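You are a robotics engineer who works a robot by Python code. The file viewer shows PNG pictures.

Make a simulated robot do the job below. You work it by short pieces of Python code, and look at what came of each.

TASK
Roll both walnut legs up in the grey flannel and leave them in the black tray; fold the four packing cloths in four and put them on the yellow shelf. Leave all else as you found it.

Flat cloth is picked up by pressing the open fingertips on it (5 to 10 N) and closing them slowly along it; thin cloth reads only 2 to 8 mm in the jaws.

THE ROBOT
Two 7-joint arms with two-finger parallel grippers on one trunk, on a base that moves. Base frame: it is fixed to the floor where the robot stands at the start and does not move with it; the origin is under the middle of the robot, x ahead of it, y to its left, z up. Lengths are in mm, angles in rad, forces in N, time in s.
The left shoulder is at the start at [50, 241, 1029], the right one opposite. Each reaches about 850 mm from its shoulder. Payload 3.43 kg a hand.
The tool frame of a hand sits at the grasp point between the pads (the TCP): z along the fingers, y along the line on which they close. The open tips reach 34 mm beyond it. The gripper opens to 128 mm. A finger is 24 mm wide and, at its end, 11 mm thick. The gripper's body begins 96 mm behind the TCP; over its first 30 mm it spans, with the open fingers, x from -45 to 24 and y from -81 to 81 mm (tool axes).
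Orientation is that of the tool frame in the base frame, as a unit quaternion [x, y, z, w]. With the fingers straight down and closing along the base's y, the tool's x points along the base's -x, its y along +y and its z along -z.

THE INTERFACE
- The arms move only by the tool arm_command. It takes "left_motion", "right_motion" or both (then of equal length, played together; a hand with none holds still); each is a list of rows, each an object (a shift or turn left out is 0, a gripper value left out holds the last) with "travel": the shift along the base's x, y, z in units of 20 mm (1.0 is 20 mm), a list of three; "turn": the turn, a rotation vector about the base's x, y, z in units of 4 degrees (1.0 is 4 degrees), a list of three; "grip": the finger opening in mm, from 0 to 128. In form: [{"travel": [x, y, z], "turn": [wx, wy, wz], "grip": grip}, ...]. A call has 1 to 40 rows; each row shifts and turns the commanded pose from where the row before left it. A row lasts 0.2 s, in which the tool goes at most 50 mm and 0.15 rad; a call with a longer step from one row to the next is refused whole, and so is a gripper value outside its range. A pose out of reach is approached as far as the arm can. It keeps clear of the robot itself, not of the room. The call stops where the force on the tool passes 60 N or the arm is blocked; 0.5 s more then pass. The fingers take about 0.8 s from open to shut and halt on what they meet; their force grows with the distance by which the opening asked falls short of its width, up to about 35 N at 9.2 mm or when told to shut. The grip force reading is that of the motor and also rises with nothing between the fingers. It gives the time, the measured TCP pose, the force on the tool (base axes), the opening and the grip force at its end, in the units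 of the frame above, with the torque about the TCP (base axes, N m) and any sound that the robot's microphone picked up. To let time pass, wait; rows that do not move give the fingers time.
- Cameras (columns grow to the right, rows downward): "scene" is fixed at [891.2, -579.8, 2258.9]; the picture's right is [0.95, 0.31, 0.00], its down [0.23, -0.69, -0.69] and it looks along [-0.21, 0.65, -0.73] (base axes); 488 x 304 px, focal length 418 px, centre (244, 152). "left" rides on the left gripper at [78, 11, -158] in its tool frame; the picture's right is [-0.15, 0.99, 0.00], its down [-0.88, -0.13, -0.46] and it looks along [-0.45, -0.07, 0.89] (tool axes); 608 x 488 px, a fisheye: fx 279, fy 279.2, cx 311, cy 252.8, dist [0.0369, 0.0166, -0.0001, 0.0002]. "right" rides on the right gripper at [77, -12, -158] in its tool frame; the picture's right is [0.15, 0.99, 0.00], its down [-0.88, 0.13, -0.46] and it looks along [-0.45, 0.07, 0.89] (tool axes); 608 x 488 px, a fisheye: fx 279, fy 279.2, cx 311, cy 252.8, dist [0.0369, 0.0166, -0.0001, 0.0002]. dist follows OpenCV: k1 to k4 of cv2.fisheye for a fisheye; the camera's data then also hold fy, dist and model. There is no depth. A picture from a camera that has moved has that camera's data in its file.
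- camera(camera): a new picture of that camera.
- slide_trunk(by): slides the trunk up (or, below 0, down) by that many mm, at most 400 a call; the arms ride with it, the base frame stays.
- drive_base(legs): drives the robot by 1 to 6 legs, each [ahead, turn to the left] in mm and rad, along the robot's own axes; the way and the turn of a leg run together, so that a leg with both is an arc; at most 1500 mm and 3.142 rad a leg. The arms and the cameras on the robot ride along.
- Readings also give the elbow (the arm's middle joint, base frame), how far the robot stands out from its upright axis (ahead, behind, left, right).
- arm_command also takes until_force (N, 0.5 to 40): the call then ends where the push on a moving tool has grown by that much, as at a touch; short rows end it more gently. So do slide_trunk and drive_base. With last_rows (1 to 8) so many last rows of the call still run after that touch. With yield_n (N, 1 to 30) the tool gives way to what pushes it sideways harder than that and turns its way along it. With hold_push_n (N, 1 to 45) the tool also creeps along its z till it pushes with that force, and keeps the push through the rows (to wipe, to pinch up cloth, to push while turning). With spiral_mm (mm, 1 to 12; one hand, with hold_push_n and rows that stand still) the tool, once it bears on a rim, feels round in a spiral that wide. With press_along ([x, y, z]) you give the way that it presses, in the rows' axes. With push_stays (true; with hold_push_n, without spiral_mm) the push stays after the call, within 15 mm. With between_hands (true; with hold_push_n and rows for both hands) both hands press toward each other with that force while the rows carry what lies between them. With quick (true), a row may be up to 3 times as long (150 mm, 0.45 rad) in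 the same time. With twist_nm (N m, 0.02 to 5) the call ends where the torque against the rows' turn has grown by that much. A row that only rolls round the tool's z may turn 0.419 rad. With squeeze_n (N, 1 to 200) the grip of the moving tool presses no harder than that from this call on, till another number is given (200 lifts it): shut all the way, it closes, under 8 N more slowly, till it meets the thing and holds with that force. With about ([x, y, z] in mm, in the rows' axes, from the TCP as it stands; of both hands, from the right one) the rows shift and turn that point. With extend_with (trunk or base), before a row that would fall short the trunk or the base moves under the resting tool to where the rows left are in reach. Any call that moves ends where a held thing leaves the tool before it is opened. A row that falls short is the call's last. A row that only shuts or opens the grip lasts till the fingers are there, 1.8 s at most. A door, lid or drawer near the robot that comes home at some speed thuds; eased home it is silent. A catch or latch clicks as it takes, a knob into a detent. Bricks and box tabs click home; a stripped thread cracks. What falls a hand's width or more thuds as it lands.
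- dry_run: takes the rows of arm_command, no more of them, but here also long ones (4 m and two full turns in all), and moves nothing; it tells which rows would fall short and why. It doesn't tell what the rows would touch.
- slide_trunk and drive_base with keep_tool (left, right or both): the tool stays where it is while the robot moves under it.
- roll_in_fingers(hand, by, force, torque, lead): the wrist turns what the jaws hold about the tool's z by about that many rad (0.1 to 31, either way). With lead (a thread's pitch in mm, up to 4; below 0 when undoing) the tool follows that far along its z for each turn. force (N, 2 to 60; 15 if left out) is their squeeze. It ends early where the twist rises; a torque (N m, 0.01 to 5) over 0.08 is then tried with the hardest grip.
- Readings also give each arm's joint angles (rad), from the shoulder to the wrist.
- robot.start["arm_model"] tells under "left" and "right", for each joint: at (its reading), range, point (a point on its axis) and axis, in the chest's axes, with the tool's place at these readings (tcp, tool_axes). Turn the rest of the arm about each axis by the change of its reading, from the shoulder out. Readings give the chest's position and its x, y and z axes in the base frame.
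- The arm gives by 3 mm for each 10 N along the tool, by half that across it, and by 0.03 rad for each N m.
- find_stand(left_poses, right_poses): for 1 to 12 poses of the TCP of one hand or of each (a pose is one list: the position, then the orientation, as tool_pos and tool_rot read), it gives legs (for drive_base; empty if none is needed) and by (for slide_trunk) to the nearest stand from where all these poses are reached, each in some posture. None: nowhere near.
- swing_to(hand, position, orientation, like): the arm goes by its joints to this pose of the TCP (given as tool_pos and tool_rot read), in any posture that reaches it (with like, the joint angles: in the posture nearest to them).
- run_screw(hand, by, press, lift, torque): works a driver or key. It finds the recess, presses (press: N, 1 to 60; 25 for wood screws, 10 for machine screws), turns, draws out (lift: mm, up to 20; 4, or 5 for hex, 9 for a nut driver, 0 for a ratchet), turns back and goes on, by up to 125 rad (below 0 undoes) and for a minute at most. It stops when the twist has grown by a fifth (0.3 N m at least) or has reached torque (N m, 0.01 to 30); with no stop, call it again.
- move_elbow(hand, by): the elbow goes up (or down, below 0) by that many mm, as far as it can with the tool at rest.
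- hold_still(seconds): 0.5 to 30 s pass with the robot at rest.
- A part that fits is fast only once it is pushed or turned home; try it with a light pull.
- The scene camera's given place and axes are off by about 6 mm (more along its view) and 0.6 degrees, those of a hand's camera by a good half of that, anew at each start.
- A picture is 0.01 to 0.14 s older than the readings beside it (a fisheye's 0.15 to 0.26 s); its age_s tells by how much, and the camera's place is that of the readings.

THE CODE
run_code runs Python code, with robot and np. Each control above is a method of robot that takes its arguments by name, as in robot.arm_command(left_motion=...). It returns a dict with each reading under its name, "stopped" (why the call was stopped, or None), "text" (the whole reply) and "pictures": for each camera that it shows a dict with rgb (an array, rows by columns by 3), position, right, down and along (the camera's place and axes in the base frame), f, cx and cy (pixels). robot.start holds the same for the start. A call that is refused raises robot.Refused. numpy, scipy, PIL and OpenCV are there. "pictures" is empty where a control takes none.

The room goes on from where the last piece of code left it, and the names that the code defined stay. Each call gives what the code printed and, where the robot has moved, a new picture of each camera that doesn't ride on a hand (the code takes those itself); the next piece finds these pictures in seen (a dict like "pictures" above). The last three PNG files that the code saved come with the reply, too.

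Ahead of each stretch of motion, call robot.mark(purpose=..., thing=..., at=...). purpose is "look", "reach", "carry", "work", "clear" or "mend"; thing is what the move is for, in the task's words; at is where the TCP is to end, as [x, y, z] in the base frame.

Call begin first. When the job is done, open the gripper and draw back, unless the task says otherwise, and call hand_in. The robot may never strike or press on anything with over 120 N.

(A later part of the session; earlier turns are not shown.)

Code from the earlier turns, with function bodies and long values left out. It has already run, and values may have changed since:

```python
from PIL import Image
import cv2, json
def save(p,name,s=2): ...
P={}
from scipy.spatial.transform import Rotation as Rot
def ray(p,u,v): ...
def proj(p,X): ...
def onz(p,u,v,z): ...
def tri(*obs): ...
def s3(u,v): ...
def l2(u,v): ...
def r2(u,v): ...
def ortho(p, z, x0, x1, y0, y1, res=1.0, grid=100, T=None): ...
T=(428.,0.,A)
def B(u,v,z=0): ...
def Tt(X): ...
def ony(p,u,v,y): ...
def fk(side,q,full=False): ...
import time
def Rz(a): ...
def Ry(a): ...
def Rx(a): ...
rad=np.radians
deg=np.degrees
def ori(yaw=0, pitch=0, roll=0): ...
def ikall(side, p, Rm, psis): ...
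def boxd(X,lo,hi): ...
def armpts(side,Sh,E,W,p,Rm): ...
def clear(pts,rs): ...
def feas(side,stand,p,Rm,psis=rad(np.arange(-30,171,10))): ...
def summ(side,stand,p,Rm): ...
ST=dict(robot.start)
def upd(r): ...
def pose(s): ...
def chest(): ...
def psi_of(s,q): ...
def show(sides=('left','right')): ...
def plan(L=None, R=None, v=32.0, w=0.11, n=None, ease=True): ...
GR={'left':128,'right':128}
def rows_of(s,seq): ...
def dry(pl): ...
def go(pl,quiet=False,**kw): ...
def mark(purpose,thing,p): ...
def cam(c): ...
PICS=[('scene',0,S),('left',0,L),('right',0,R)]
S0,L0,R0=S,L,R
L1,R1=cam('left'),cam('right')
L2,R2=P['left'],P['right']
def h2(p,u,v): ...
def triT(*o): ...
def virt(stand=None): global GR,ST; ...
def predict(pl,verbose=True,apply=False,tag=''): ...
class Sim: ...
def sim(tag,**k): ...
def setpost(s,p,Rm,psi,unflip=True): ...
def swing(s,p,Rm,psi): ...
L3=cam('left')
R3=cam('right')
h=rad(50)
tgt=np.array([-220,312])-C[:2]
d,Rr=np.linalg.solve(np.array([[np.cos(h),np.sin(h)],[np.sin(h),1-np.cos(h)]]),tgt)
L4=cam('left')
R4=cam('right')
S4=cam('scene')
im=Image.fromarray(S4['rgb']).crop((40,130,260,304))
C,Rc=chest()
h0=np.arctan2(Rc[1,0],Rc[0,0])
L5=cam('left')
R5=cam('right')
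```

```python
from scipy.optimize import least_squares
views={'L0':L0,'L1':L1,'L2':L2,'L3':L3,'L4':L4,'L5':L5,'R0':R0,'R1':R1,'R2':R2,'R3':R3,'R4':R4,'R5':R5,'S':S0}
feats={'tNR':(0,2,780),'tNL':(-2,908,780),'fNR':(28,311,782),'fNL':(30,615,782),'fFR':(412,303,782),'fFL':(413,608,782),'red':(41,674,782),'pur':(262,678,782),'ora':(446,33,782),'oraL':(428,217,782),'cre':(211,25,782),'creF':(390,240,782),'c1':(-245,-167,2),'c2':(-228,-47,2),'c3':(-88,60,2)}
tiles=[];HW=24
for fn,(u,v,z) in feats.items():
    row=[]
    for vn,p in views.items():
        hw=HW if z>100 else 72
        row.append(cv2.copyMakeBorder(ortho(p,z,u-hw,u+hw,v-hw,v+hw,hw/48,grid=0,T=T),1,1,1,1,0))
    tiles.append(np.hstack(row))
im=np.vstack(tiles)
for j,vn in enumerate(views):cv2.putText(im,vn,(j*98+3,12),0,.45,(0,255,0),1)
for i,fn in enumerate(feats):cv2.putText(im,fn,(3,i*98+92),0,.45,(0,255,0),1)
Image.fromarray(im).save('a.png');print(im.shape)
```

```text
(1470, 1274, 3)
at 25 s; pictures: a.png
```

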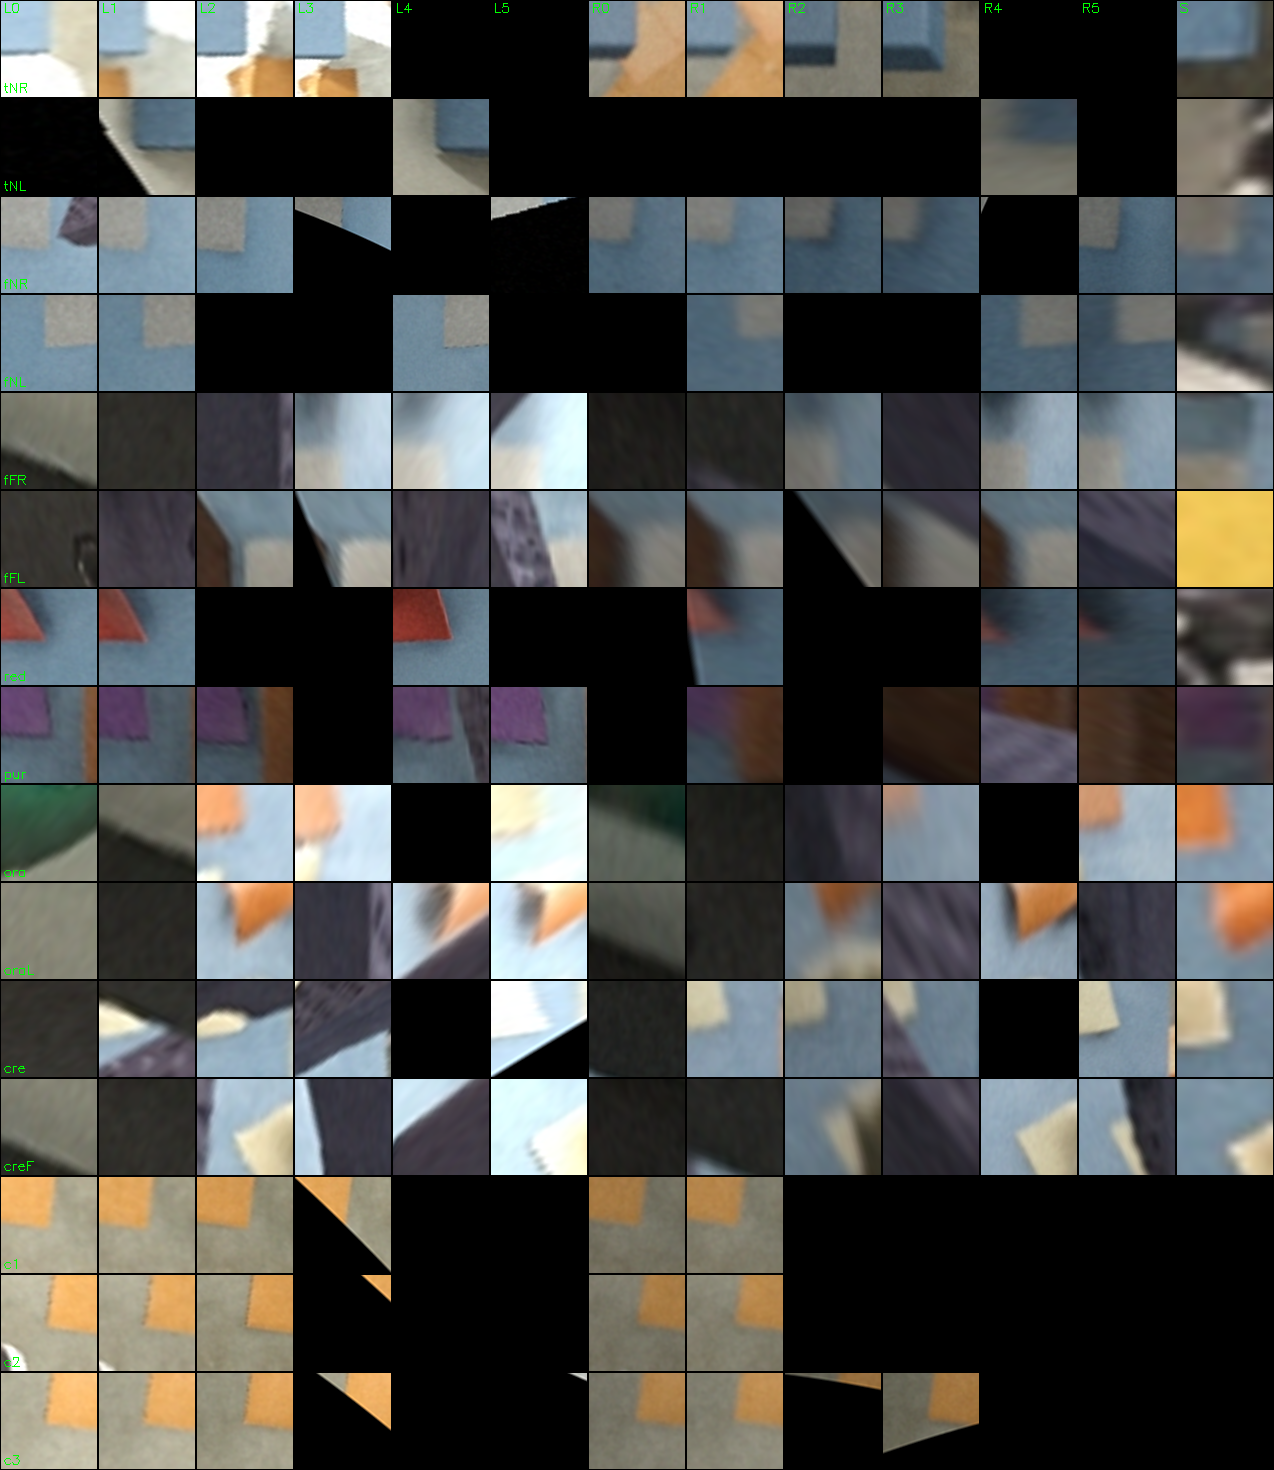

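```python
rd={'tNR':[(50,52),(146,51),(246,53),(344,54),(635,45),(732,47),(836,46),(924,46),(1248,55)],
'tNL':[(134,146),(435,148)],
'fNR':[(50,249),(146,249),(245,251),(633,240),(732,242),(829,238),(919,240),(1118,248),(1238,252)],
'fNL':[(45,346),(143,346),(443,346),(736,338),(1020,347),(1115,344)],
'fFR':[(343,451),(445,443),(540,444),(838,425),(1026,440),(1122,439),(1246,456)],
'fFL':[(245,540),(339,541),(1027,531)],
'red':[(46,641),(148,641),(452,638),(738,629),(1014,640),(1112,637)],
'pur':[(52,735),(151,739),(249,742),(452,739),(548,742),(1262,745)],
'ora':[(244,832),(341,836),(543,832),(1122,824),(1232,846)],
'oraL':[(238,945),(436,941),(534,947),(1018,940),(1228,950)],
'cre':[(729,1021),(828,1019),(1119,1029),(1229,1043)],
'creF':[(234,1133),(1016,1134),(1110,1127),(1226,1151)],
'c1':[(49,1227),(147,1227),(247,1227),(639,1224),(738,1224)],
'c2':[(47,1326),(145,1326),(246,1326),(639,1325),(736,1325)],
'c3':[(46,1423),(144,1423),(244,1423),(638,1421),(736,1421),(928,1419)]}
vn_=list(views);obs=[]
for i,(fn,l) in enumerate(rd.items()):
    u,v,z=feats[fn];hw=24 if z>100 else 72;res=hw/48
    for (c,r) in l:
        j=c//98;X=B(u+hw-(r-98*i-1)*res,v+hw-(c-98*j-1)*res,z);obs.append((i,vn_[j],proj(views[vn_[j]],X)))
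def corr(p,x):
    M=np.array([p['right'],p['down'],p['along']]).T;U,_,Vt=np.linalg.svd(M);M=U@Vt
    M2=M@Rot.from_rotvec(x[:3]).as_matrix();q=dict(p);q['right'],q['down'],q['along']=M2.T;q['position']=np.array(p['position'])+M@x[3:];return q
X0=np.array([B(*feats[f]) for f in rd])
def resid(x):
    cs={'L':x[:6],'R':x[6:12],'S':x[12:18]};Xs=X0+x[18:].reshape(-1,3);cv={k:corr(p,cs[k[0]]) for k,p in views.items()}
    r=[(proj(cv[vn],Xs[i])-uv)/.6 for i,vn,uv in obs]
    pr=[x[:3]/.005,x[3:6]/2.5,x[6:9]/.005,x[9:12]/2.5,x[12:15]/.009,x[15:18]/7]
    return np.concatenate(r+pr)
sol=least_squares(resid,np.zeros(18+X0.size),x_scale=np.r_[[.01]*3+[3]*3,[.01]*3+[3]*3,[.01]*3+[3]*3,[3]*X0.size],loss='soft_l1')
x=sol.x;CAL={'left':x[:6],'right':x[6:12],'scene':x[12:18]}
for k,c in CAL.items():print(k,deg(c[:3]).round(2),c[3:].round(1))
print('rms px',np.sqrt(np.mean((resid(x)[:2*len(obs)]*.6)**2)))
for f,X in zip(rd,X0+x[18:].reshape(-1,3)):print(f,Tt(X).round(1))
def cam(c):
    p0=robot.camera(camera=c)['pictures'][c];PICS.append((c,ST['clock'],p0));p=corr(p0,CAL[c]);P[c]=p;return p
V={k:corr(p,CAL[{'L':'left','R':'right','S':'scene'}[k[0]]]) for k,p in views.items()}
def omap(p,z=782,u=(-50,750),v=(-50,1000),res=.875,grid=100):return ortho(p,z,u[0],u[1],v[0],v[1],res,grid=grid,T=T)
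def put(name,*ims):
    h=max(i.shape[0] for i in ims);Image.fromarray(np.hstack([cv2.copyMakeBorder(i,0,h-i.shape[0],0,4,0) for i in ims])).save(name)
put('a.png',*[omap(V[k],809,(180,450),(580,700),.4,50) for k in('L0','L2','L5','R4')])
put('b.png',*[omap(V[k],809,(400,670),(260,380),.4,50) for k in('L4','R4','R5','S')])
```

```text
left [ 0.02 -0.31  0.15] [0.3 1.4 1.3]
right [0.21 0.13 0.14] [-3.6 -1.4 -2.1]
scene [0.2  0.07 0.22] [ 1.3 -0.5 -2.5]
rms px 0.35381711074951494
tNR [ -2.6   1.2 781.2]
tNL [  1.5 915.1 776.2]
fNR [ 25.8 310.  784.8]
fNL [ 29.3 613.9 783.9]
fFR [410.  299.8 782.5]
fFL [416.6 605.5 780.5]
red [ 40.2 668.  787.6]
pur [260.  671.1 783.6]
ora [441.4  33.1 784.8]
oraL [419.6 218.6 783.7]
cre [207.4  26.6 785.3]
creF [381.9 242.8 785.6]
c1 [-249.8 -167.5    8.8]
c2 [-236.5  -48.3    1.2]
c3 [-93.1  61.5   6.9]
at 25 s; pictures: a.png, b.png
```

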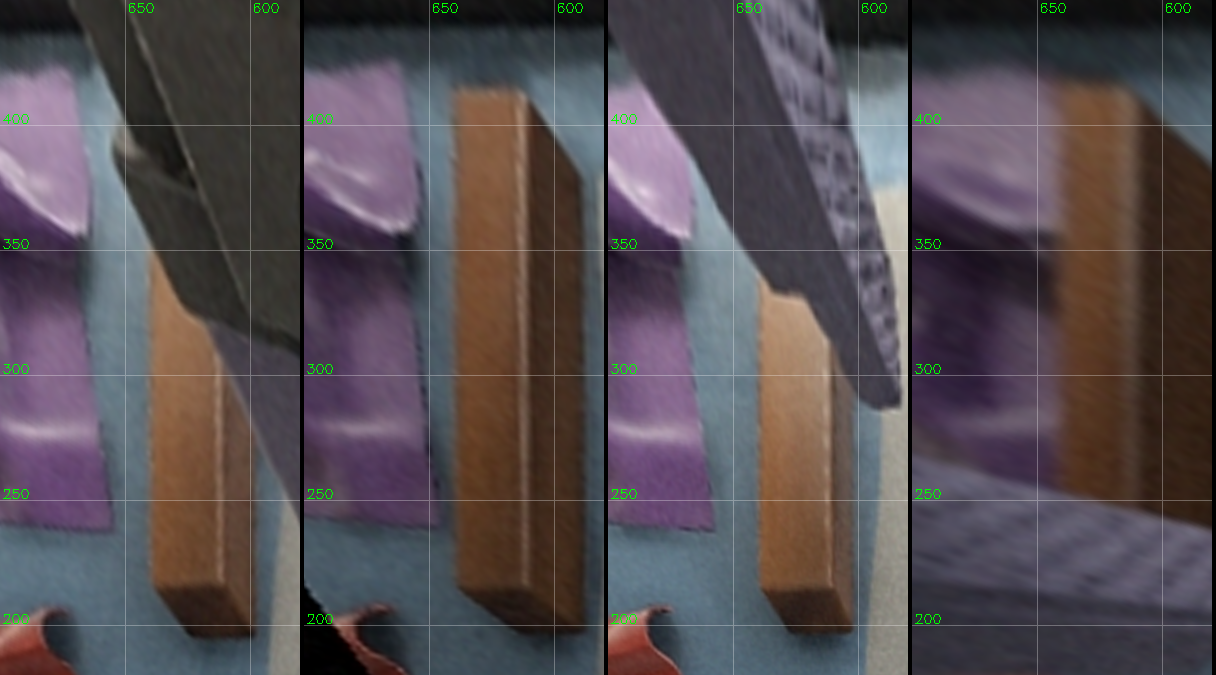

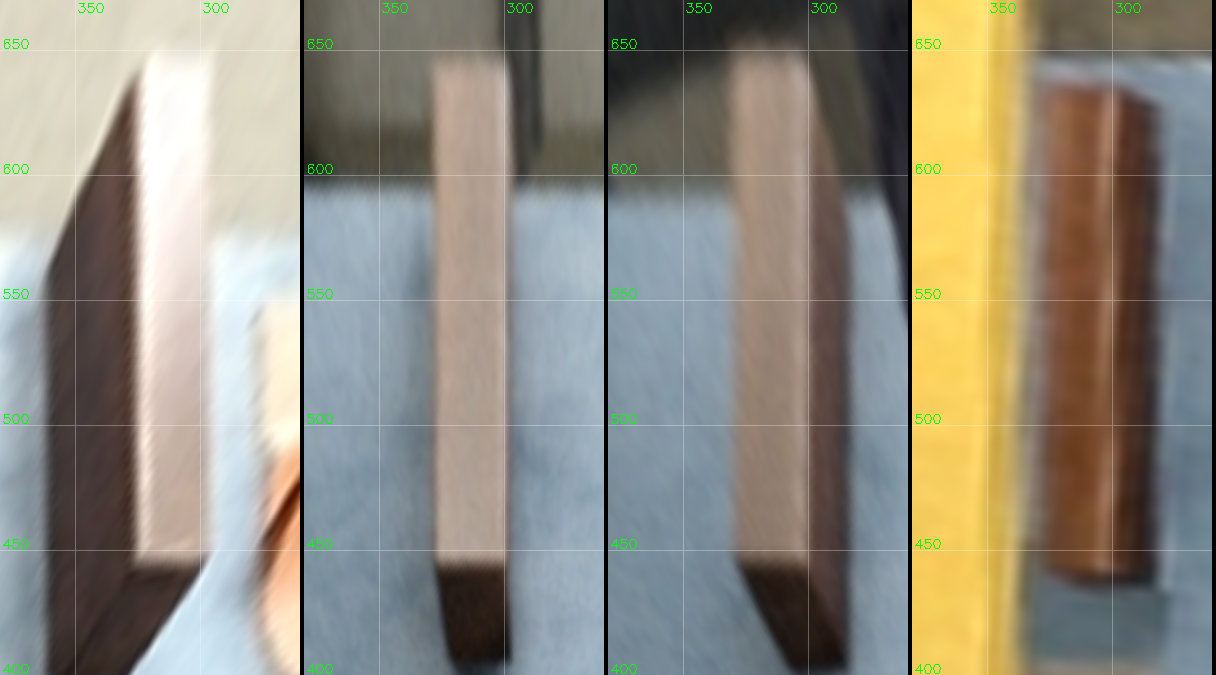

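```python
ZT=781;Z0=ZT+34;WALL=910
def tipz(pitch):return 34*np.cos(rad(pitch))+12*abs(np.sin(rad(pitch)))
def grip(**k):
    n=k.pop('n',1);kw={x:k.pop(x) for x in list(k) if x not in('left','right')}
    r=upd(robot.arm_command(**{s+'_motion':[{'grip':float(g)}]+[{}]*(n-1) for s,g in k.items()},**kw));GR.update(k);show(tuple(k));return r
pl=plan(L=[((278,620,872),ori(0,25),56),((304,624.5,822),ori(0,25),56)],v=[30,18])
with Sim():
    predict(pl,apply=True,tag='leg1')
    sim('putA',L=[((302,600,848),ori(-5,25)),((297,530,850),ori(-50,25)),((293,468,842),ori(-90,25)),((293,463,825),ori(-90,25))])
if dry(pl):
    mark('reach','walnut leg',(304,624.5,822));go(pl)
    save(cam('left'),'left.png')
```

```text
leg1     n9 L w63 s79 t112 b149 j6:0.23 e0 D431 psi62 | gap171
 putA     n17 L w82 s25 t115 b118 j6:0.46 e0 D510 psi58 | gap219
 dry: every row is in reach
t 27.5 stopped None chest [-258.  306. 1130.] hd 0.2 out [590.0, 280.0, 540.0, 470.0]
  left [303.8 625.  821.6] z [ 0.42  0.   -0.91] y [-0.  1.  0.] w 56.5 gf 0.1 F [ 0.7 -1.2  0.8] elb [-52. 771. 982.] psi 62 q [ 0.74  0.85 -0.72  1.71  0.84 -1.42  0.57]
  >> ["left joints allow a turn about the tool's z of: [3.84, -3.491]", 'stops so far: 2']
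at 27 s; pictures: scene, left.png
```

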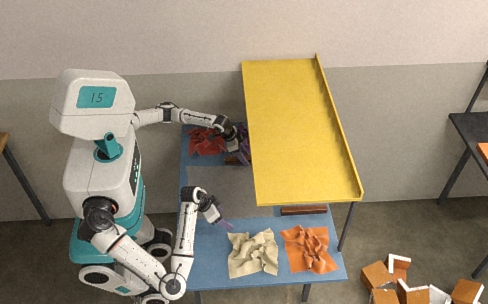

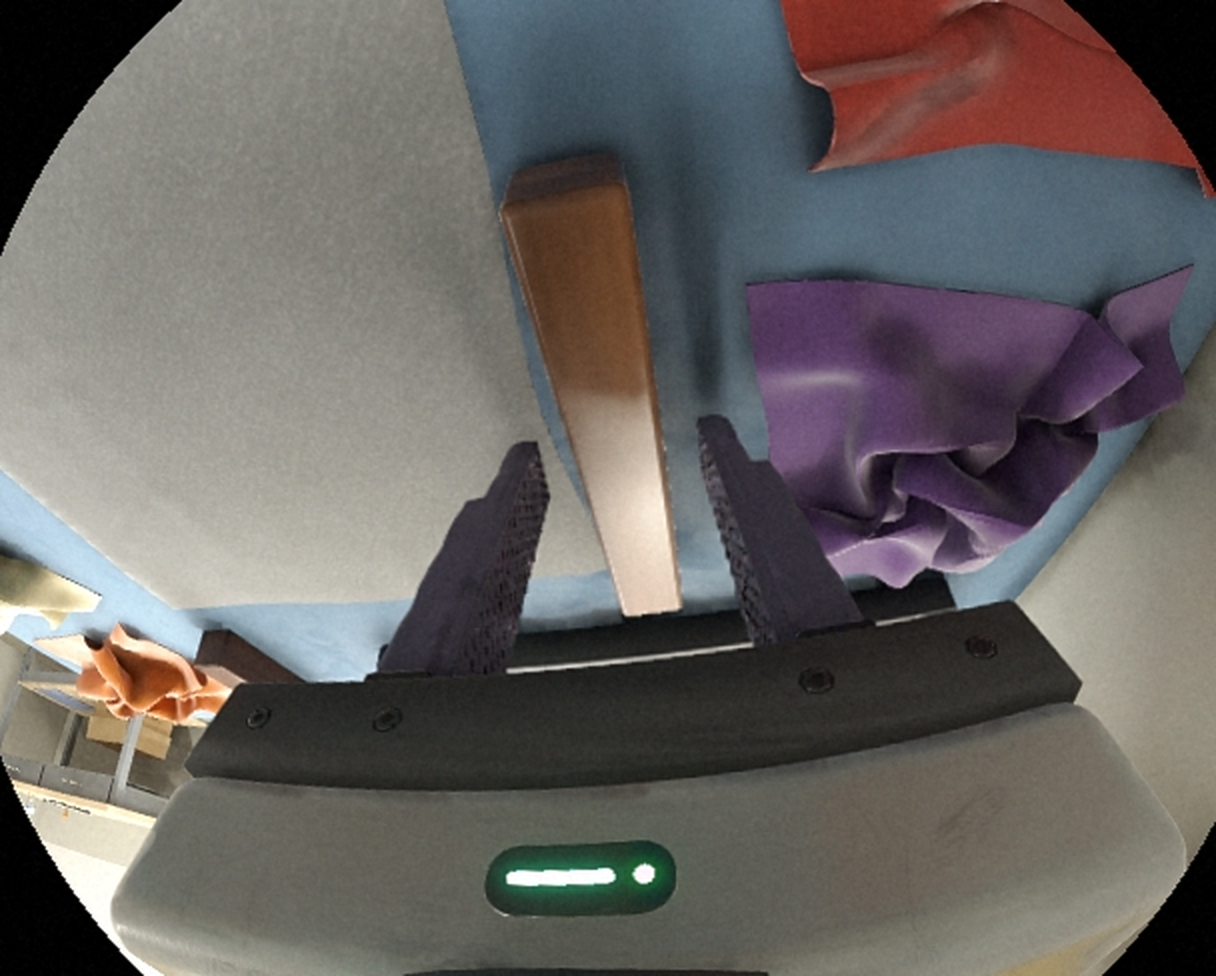

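```python
grip(left=0)
if 20<ST['left_grip_width']<35:
    mark('carry','walnut leg',(292,464,825))
    pl=plan(L=[((302,602,848),ori(-5,25)),((297,530,850),ori(-50,25)),((292,469,842),ori(-90,25)),((292,464,825),ori(-90,25))],v=[20,30,30,8],w=.125)
    predict(pl);go(pl)
    save(cam('left'),'left.png');put('a.png',omap(cam('right'),783,(0,500),(250,750),.7))
```

```text
t 28.4 stopped None chest [-258.  306. 1130.] hd 0.2 out [590.0, 280.0, 540.0, 470.0]
  left [303.9 625.  821.6] z [ 0.42  0.   -0.91] y [-0.  1.  0.] w 29.2 gf 35.6 F [ 0.6 -0.8  1. ] elb [-52. 771. 982.] psi 62 q [ 0.74  0.85 -0.72  1.71  0.84 -1.42  0.57]
  >> ["left joints allow a turn about the tool's z of: [3.84, -3.491]", 'stops so far: 2']
          n18 L w82 s26 t115 b118 j6:0.45 e0 D509 psi58 | gap217
t 32.3 stopped None chest [-258.  306. 1130.] hd 0.2 out [620.0, 280.0, 460.0, 470.0]
  left [291.5 463.8 825.2] z [-0.   -0.43 -0.9 ] y [ 1. -0. -0.] w 29.2 gf 35.0 F [ 0.9 -0.1 -2.6] elb [ 26. 696. 991.] psi 56 q [ 0.99  0.55 -0.86  1.3   1.37 -1.54 -1.02]
  >> ["left joints allow a turn about the tool's z of: [1.92, -4.363]", 'stops so far: 2']
at 32 s; pictures: scene, left.png, a.png
```

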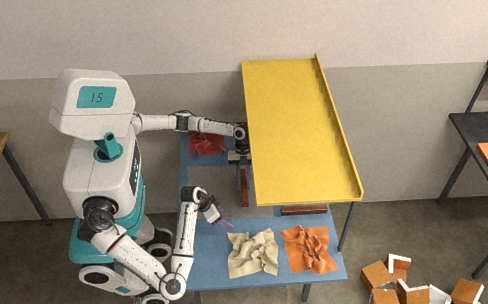

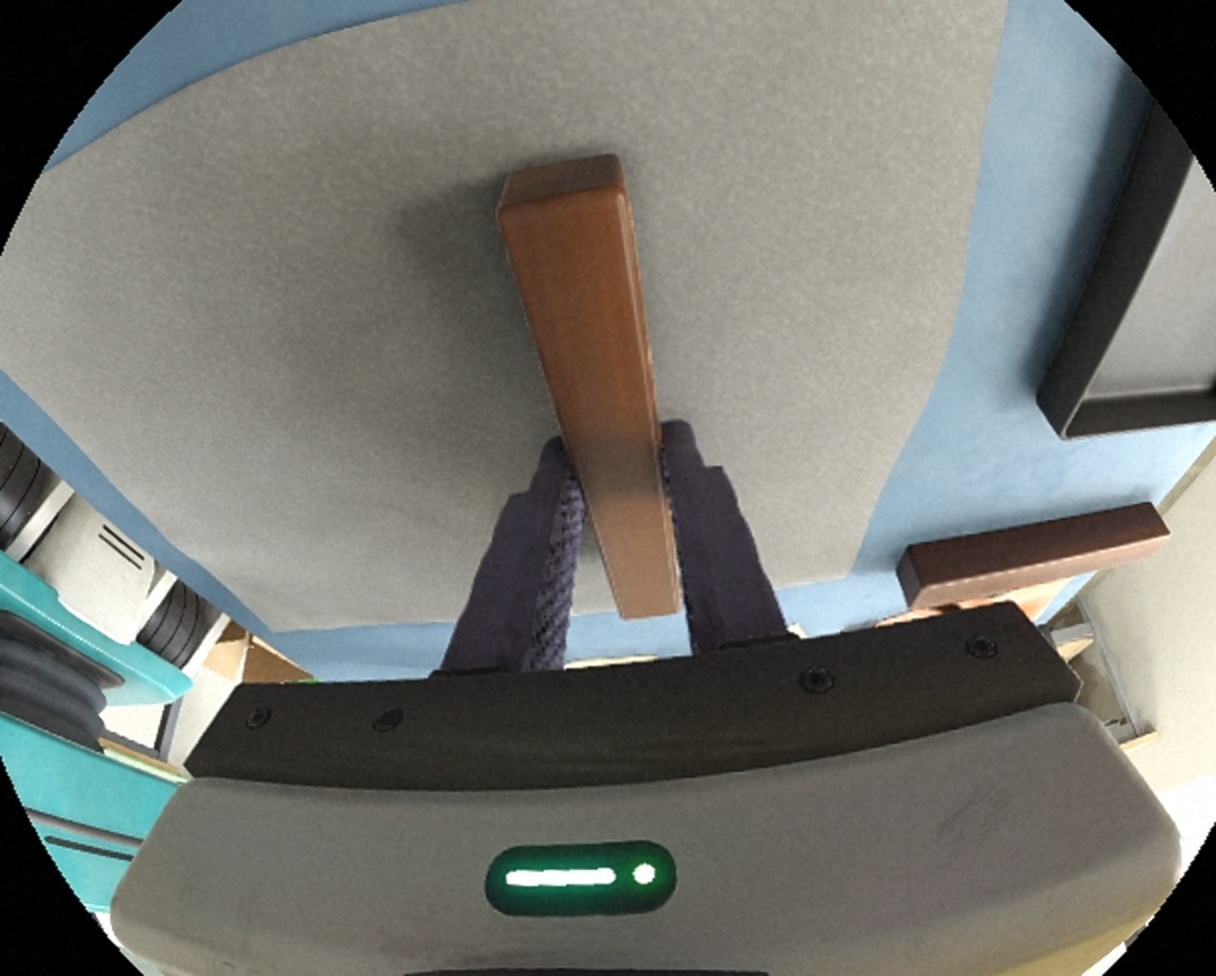

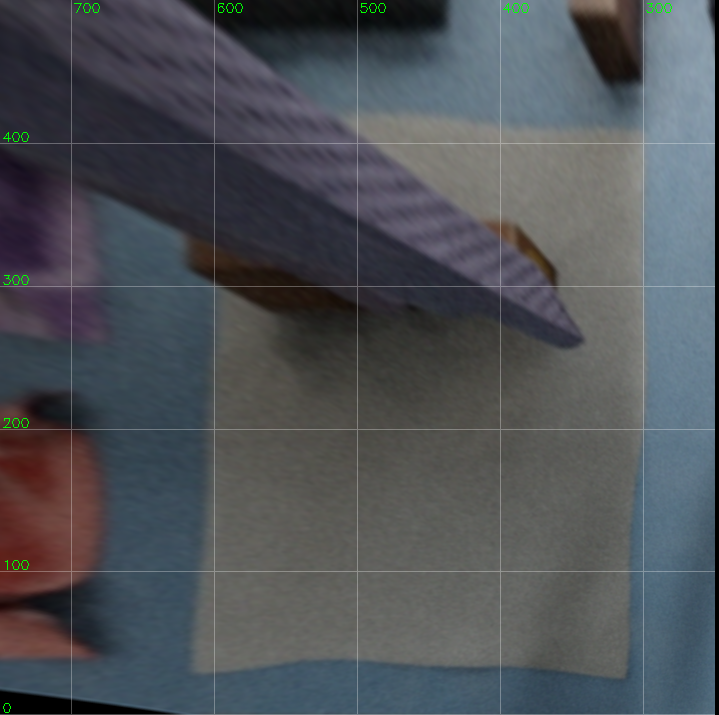

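```python
def tcp_at(u,v,yaw,pitch,h=0,zs=None):
    # TCP for which the lowest fingertip edge is at (u,v), h above the table
    Rm=ori(yaw,pitch);c=Rm@np.array([12*np.sign(pitch) if abs(pitch)>3 else 0,0,34.])
    return np.array([u,v,(zs or ZT)+h])-c
pL=tcp_at(390,582,-60,25,7);pR=tcp_at(385,325,60,25,7);print(pL,pR)
mark('clear','walnut leg',(295,480,856));grip(left=42)
pl=plan(L=[((293,478,855),ori(-90,26),42),((360,560,852),ori(-68,26),36),(pL+[-3,-2,14],ori(-60,25),36),(pL,ori(-60,25),36)],
        R=[((250,250,900),ori(35,28),36),((355,305,856),ori(55,26),36),(pR+[-3,-2,14],ori(60,25),36),(pR,ori(60,25),36)],v=[22,32,22,10])
predict(pl)
if dry(pl):
    mark('reach','grey flannel',pL);go(pl);put('a.png',cam('left')['rgb'],cam('right')['rgb'])
```

```text
[388.25333627 585.02531032 823.8858839 ] [383.25333627 321.97468968 823.8858839 ]
t 33.1 stopped None chest [-258.  306. 1130.] hd 0.2 out [620.0, 280.0, 460.0, 470.0]
  left [291.6 463.6 825.2] z [-0.   -0.43 -0.9 ] y [ 1. -0. -0.] w 42.1 gf 0.2 F [ 1.1  0.1 -1. ] elb [ 26. 696. 991.] psi 56 q [ 0.99  0.55 -0.86  1.3   1.37 -1.54 -1.02]
  >> ["left joints allow a turn about the tool's z of: [1.92, -4.363]", 'stops so far: 2']
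          n12 L w137 s14 t114 b117 j6:0.42 e0 D569 psi55 | R w559 s13 t114 b59 j6:0.30 e0 D575 psi57 | gap184
 dry: every row is in reach
t 36.0 stopped None chest [-258.  306. 1130.] hd 0.2 out [700.0, 280.0, 460.0, 320.0]
  left [388.9 585.5 824.2] z [ 0.21 -0.36 -0.91] y [0.86 0.5  0.  ] w 36.4 gf 0.1 F [ 0.4  1.1 -1. ] elb [  41.  696. 1020.] psi 55 q [ 1.1   0.55 -0.81  0.88  1.28 -1.4  -0.92]
  right [383.2 321.8 823.5] z [ 0.21  0.37 -0.9 ] y [-0.87  0.5  -0.  ] w 35.6 gf 0.0 F [ 1.2 -0.3 -0.5] elb [  84.   66. 1024.] psi 55 q [ 1.19  0.05 -1.04  0.83  1.13 -1.25 -0.42]
  >> ["left joints allow a turn about the tool's z of: [2.094, -4.014]", "right joints allow a turn about the tool's z of: [3.665, -2.618]", 'stops so far: 2']
at 36 s; pictures: scene, a.png
```

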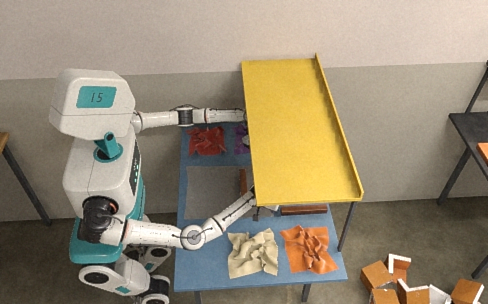

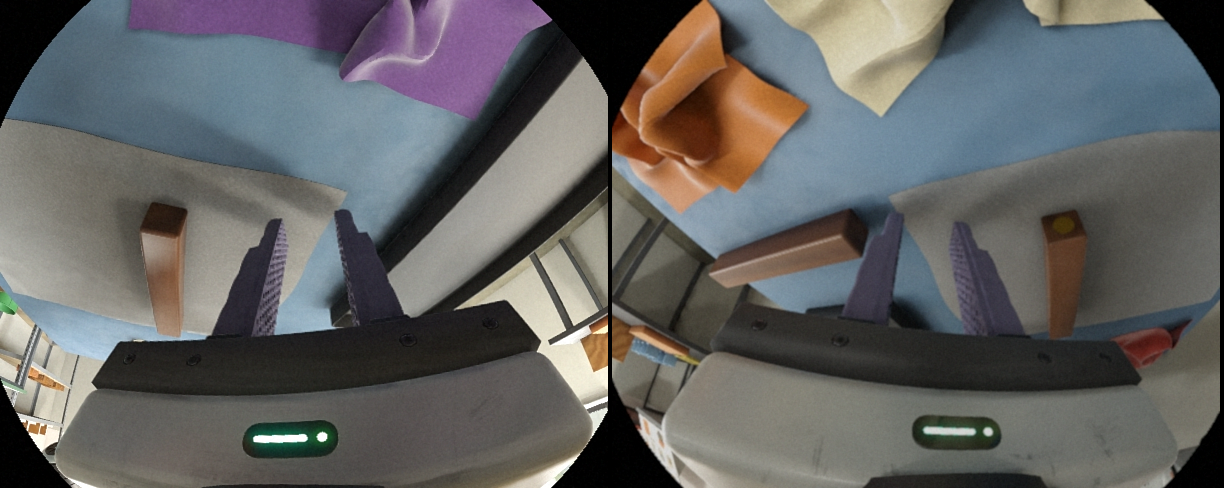

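```python
def pinch(sides,F=8,nwait=4,step=6):
    g=max(GR[s] for s in sides);gs=list(np.arange(g-step,9,-step))+[0]
    rows=[{} for _ in range(nwait)]+[{'grip':float(x)} for x in gs]+[{}]
    upd(robot.arm_command(**{s+'_motion':rows for s in sides},hold_push_n=F,press_along=[0,0,-1]))
    for s in sides:GR[s]=0
    show(sides)
def crop(p,box=(200,130,420,330),s=3):
    return cv2.resize(p['rgb'][box[1]:box[3],box[0]:box[2]],None,fx=s,fy=s,interpolation=cv2.INTER_CUBIC)
mark('work','grey flannel',pL-[0,0,6])
t0=time.time();pinch(('left','right'));print(time.time()-t0)
put('a.png',crop(cam('left')),crop(cam('right')))
```

```text
t 43.1 stopped None chest [-260.  305. 1130.] hd 0.2 out [690.0, 280.0, 460.0, 310.0]
  left [388.9 584.3 817. ] z [ 0.22 -0.37 -0.9 ] y [0.87 0.5  0.01] w 3.6 gf 4.1 F [0.2 0.  8.1] elb [  38.  696. 1015.] psi 55 q [ 1.08  0.55 -0.8   0.88  1.28 -1.38 -0.93]
  right [382.7 323.8 817. ] z [ 0.22  0.37 -0.9 ] y [-0.87  0.5  -0.  ] w 1.8 gf 35.1 F [1.5 0.7 8. ] elb [  83.   69. 1021.] psi 55 q [ 1.18  0.04 -1.04  0.82  1.12 -1.23 -0.43]
  >> ["left joints allow a turn about the tool's z of: [2.094, -4.014]", "right joints allow a turn about the tool's z of: [3.665, -2.618]", 'stops so far: 2']
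5.957984924316406
at 43 s; pictures: scene, a.png
```

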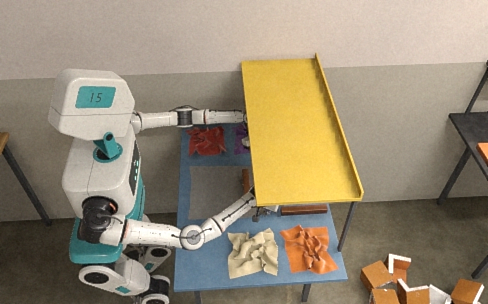

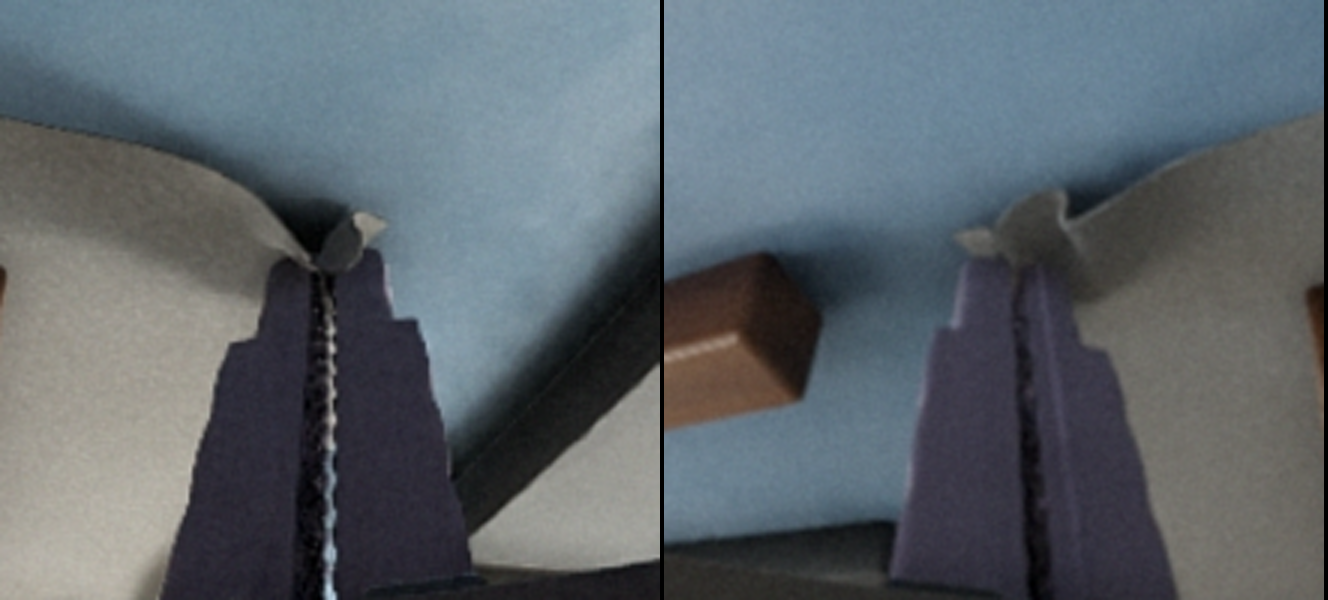

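```python
r=robot.camera(camera='left');print(r['text'])
grip(left=0)
put('a.png',crop(cam('left')),crop(cam('right')))
```

```text
taken
t 43.4 stopped None chest [-260.  305. 1130.] hd 0.2 out [690.0, 280.0, 460.0, 310.0]
  left [388.9 584.3 817. ] z [ 0.22 -0.37 -0.9 ] y [0.87 0.5  0.01] w 3.6 gf 3.7 F [ 0.3 -0.   8.1] elb [  38.  696. 1015.] psi 55 q [ 1.08  0.55 -0.8   0.88  1.28 -1.38 -0.93]
  >> ["left joints allow a turn about the tool's z of: [2.094, -4.014]", 'stops so far: 2']
at 43 s; pictures: scene, a.png
```

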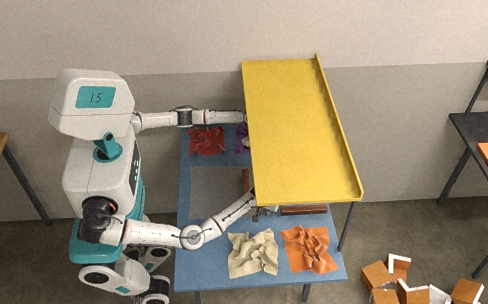

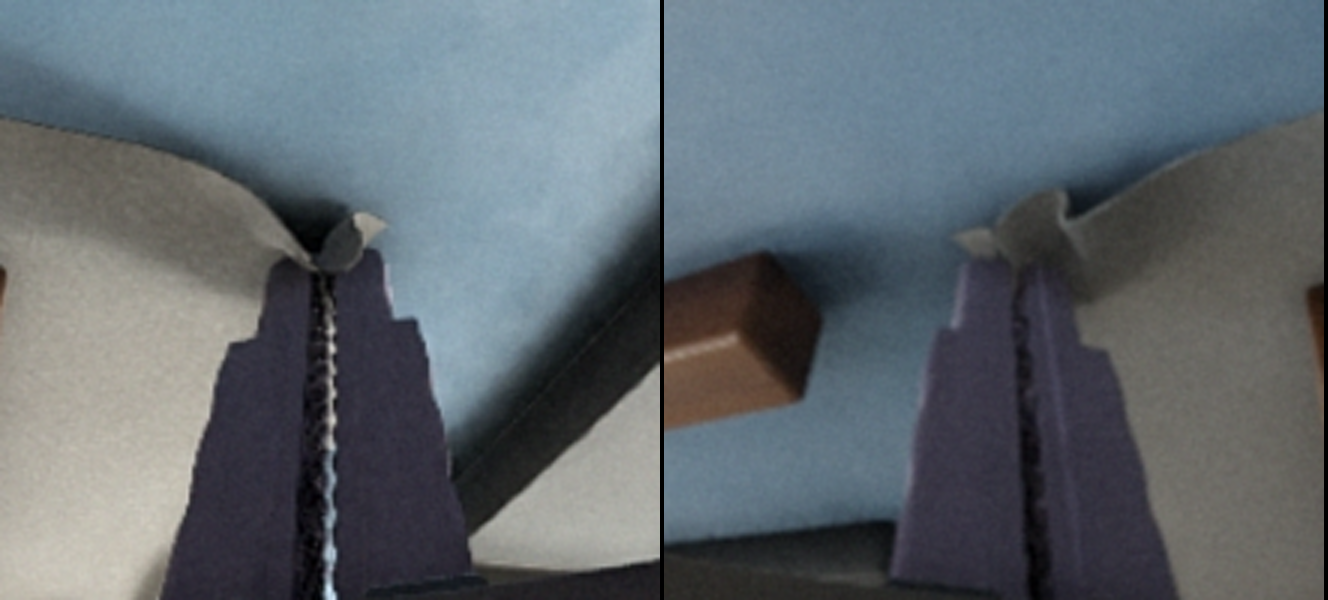

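```python
mark('work','grey flannel',(372,582,850))
pl_,Rl=pose('left');pr_,Rr_=pose('right')
pl={'left':[(pl_+d,Rl,0) for d in np.array([[0,0,2],[0,0,3.5],[0,0,5],[-1,0,10],[-4,-1,19],[-9,-2,28]])],
    'right':[(pr_+d,Rr_,0) for d in np.array([[0,0,2],[0,0,3.5],[0,0,5],[-1,0,10],[-4,1,19],[-9,2,28]])]}
predict(pl);go(pl)
put('a.png',cam('left')['rgb'],cam('right')['rgb'])
```

```text
n6 L w144 s22 t108 b119 j6:0.57 e0 D569 psi55 | R w556 s22 t108 b58 j2:0.45 e0 D576 psi56 | gap199
t 45.1 stopped None chest [-258.  306. 1130.] hd 0.2 out [680.0, 280.0, 470.0, 320.0]
  left [379.2 583.7 838.3] z [ 0.21 -0.36 -0.91] y [0.87 0.5  0.  ] w 1.8 gf 35.2 F [ 2.  -2.5 -1. ] elb [  32.  707. 1018.] psi 55 q [ 1.09  0.59 -0.79  0.98  1.29 -1.43 -0.86]
  right [374.4 324.  838.2] z [ 0.21  0.37 -0.91] y [-0.87  0.5   0.  ] w 1.8 gf 35.4 F [ 1.1  1.3 -2. ] elb [  84.   58. 1025.] psi 55 q [ 1.19  0.08 -1.04  0.92  1.12 -1.29 -0.36]
  >> ["left joints allow a turn about the tool's z of: [2.094, -4.014]", "right joints allow a turn about the tool's z of: [3.665, -2.618]", 'stops so far: 2']
at 45 s; pictures: scene, a.png
```

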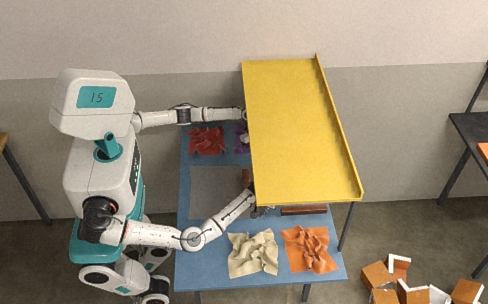

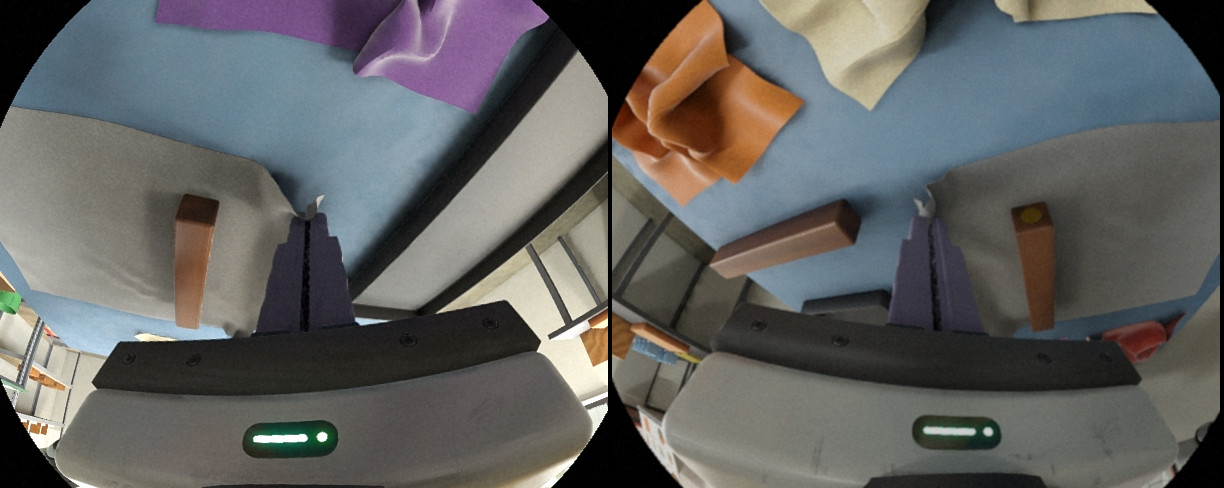

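```python
def way(u,vL,vR,h,yaw,pitch,g=None):
    return (tcp_at(u,vL,-yaw,pitch,h),ori(-yaw,pitch),g),(tcp_at(u,vR,yaw,pitch,h),ori(yaw,pitch),g)
def two(ws,**k):return plan(L=[w[0] for w in ws],R=[w[1] for w in ws],**k)
pl=two([way(350,583,324,52,65,33),way(305,584,323,68,72,35),way(258,584,323,48,75,33)],v=16)
predict(pl)
mark('work','grey flannel',pl['left'][-1][0]);go(pl)
put('a.png',cam('left')['rgb'],cam('right')['rgb'])
def sc(box=(160,110,350,295),s=5):return crop(cam('scene'),box,s)
put('b.png',sc())
```

```text
n11 L w62 s12 t133 b126 j6:0.50 e0 D553 psi62 | R w561 s12 t133 b65 j2:0.51 e0 D559 psi55 | gap209
t 47.8 stopped None chest [-258.  306. 1130.] hd 0.2 out [570.0, 280.0, 550.0, 420.0]
  left [256.  590.1 864.6] z [ 0.14 -0.53 -0.84] y [ 0.97  0.26 -0.  ] w 1.8 gf 34.9 F [ 1.7 -4.  -0.9] elb [ -62.  788. 1000.] psi 61 q [ 0.76  0.92 -0.59  1.53  1.58 -1.48 -0.96]
  right [255.4 315.9 864.8] z [ 0.14  0.53 -0.83] y [-0.97  0.26  0.  ] w 1.8 gf 35.3 F [ 1.4  3.4 -1.3] elb [ 42. -37. 976.] psi 54 q [ 0.98  0.39 -0.97  1.61  1.21 -1.34 -0.34]
  >> ["left joints allow a turn about the tool's z of: [1.92, -3.84]", "right joints allow a turn about the tool's z of: [3.84, -2.618]", 'stops so far: 2']
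at 48 s; pictures: scene, a.png, b.png
```

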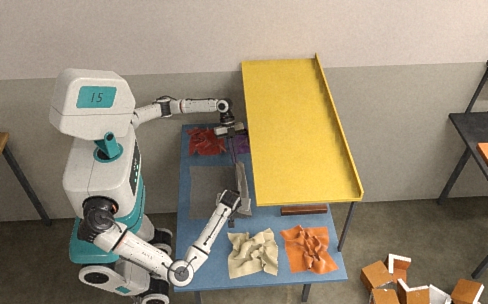

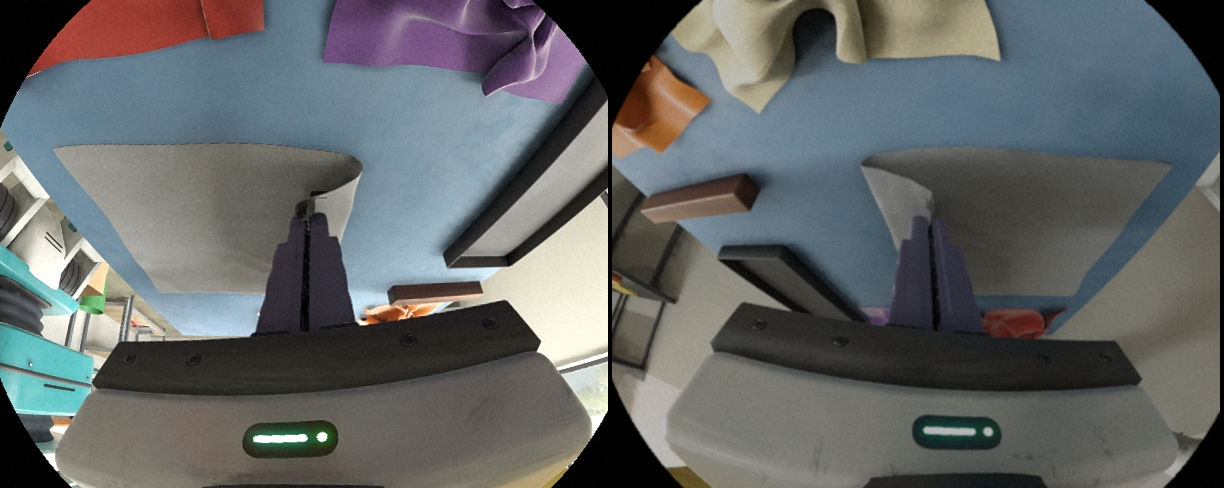

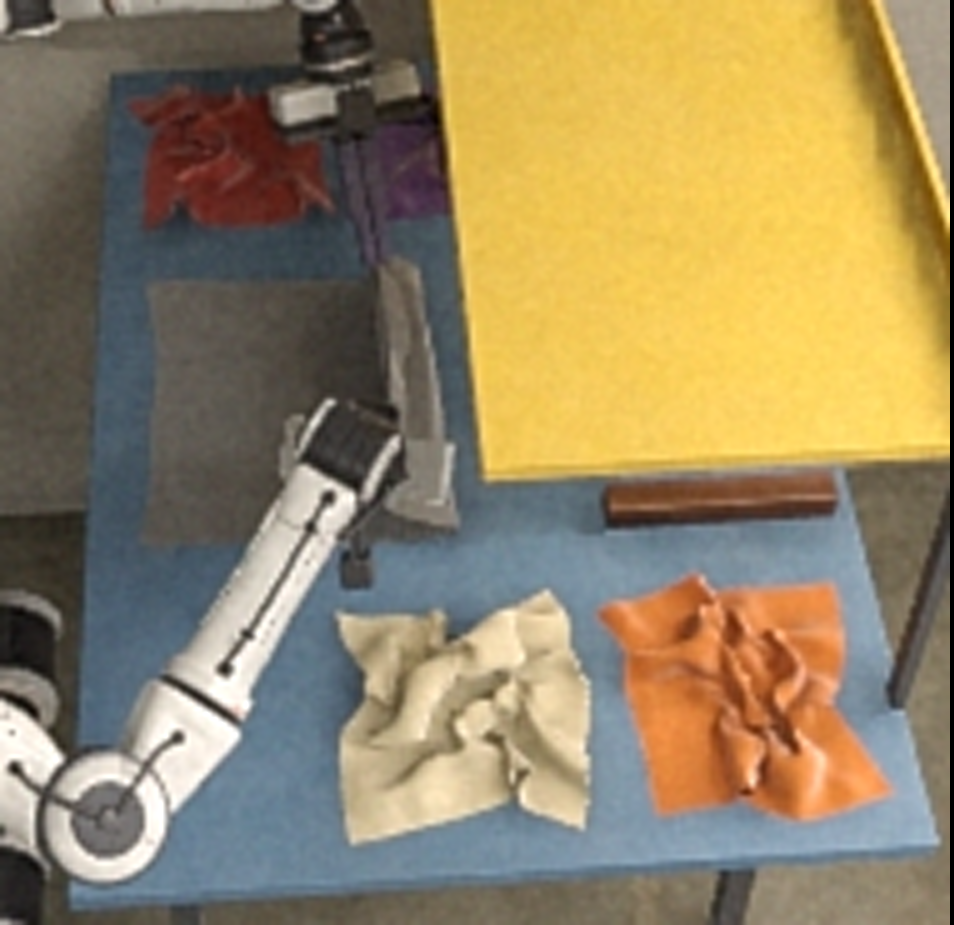

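```python
pl=two([way(248,583,324,28,78,30),way(246,581,326,8,80,27)],v=12)
predict(pl);mark('work','grey flannel',pl['left'][-1][0]);go(pl)
put('a.png',cam('left')['rgb'],cam('right')['rgb']);put('b.png',sc())
```

```text
n6 L w64 s58 t113 b153 j6:0.51 e0 D468 psi63 | R w585 s59 t113 b89 j6:0.63 e0 D469 psi56 | gap258
t 49.4 stopped None chest [-258.  306. 1130.] hd 0.2 out [560.0, 280.0, 540.0, 400.0]
  left [245.9 586.6 825.9] z [ 0.08 -0.45 -0.89] y [0.99 0.17 0.  ] w 1.8 gf 35.2 F [ 2.7 -4.  -0.2] elb [-57. 781. 992.] psi 62 q [ 0.76  0.89 -0.66  1.52  1.48 -1.5  -1.02]
  right [245.6 321.2 825.3] z [ 0.08  0.45 -0.89] y [-0.99  0.17 -0.  ] w 1.8 gf 35.2 F [ 1.   3.  -0.3] elb [ 48. -18. 974.] psi 56 q [ 0.99  0.33 -1.04  1.52  1.18 -1.38 -0.42]
  >> ["left joints allow a turn about the tool's z of: [1.92, -4.014]", "right joints allow a turn about the tool's z of: [4.014, -2.618]", 'stops so far: 2']
at 50 s; pictures: scene, a.png, b.png
```

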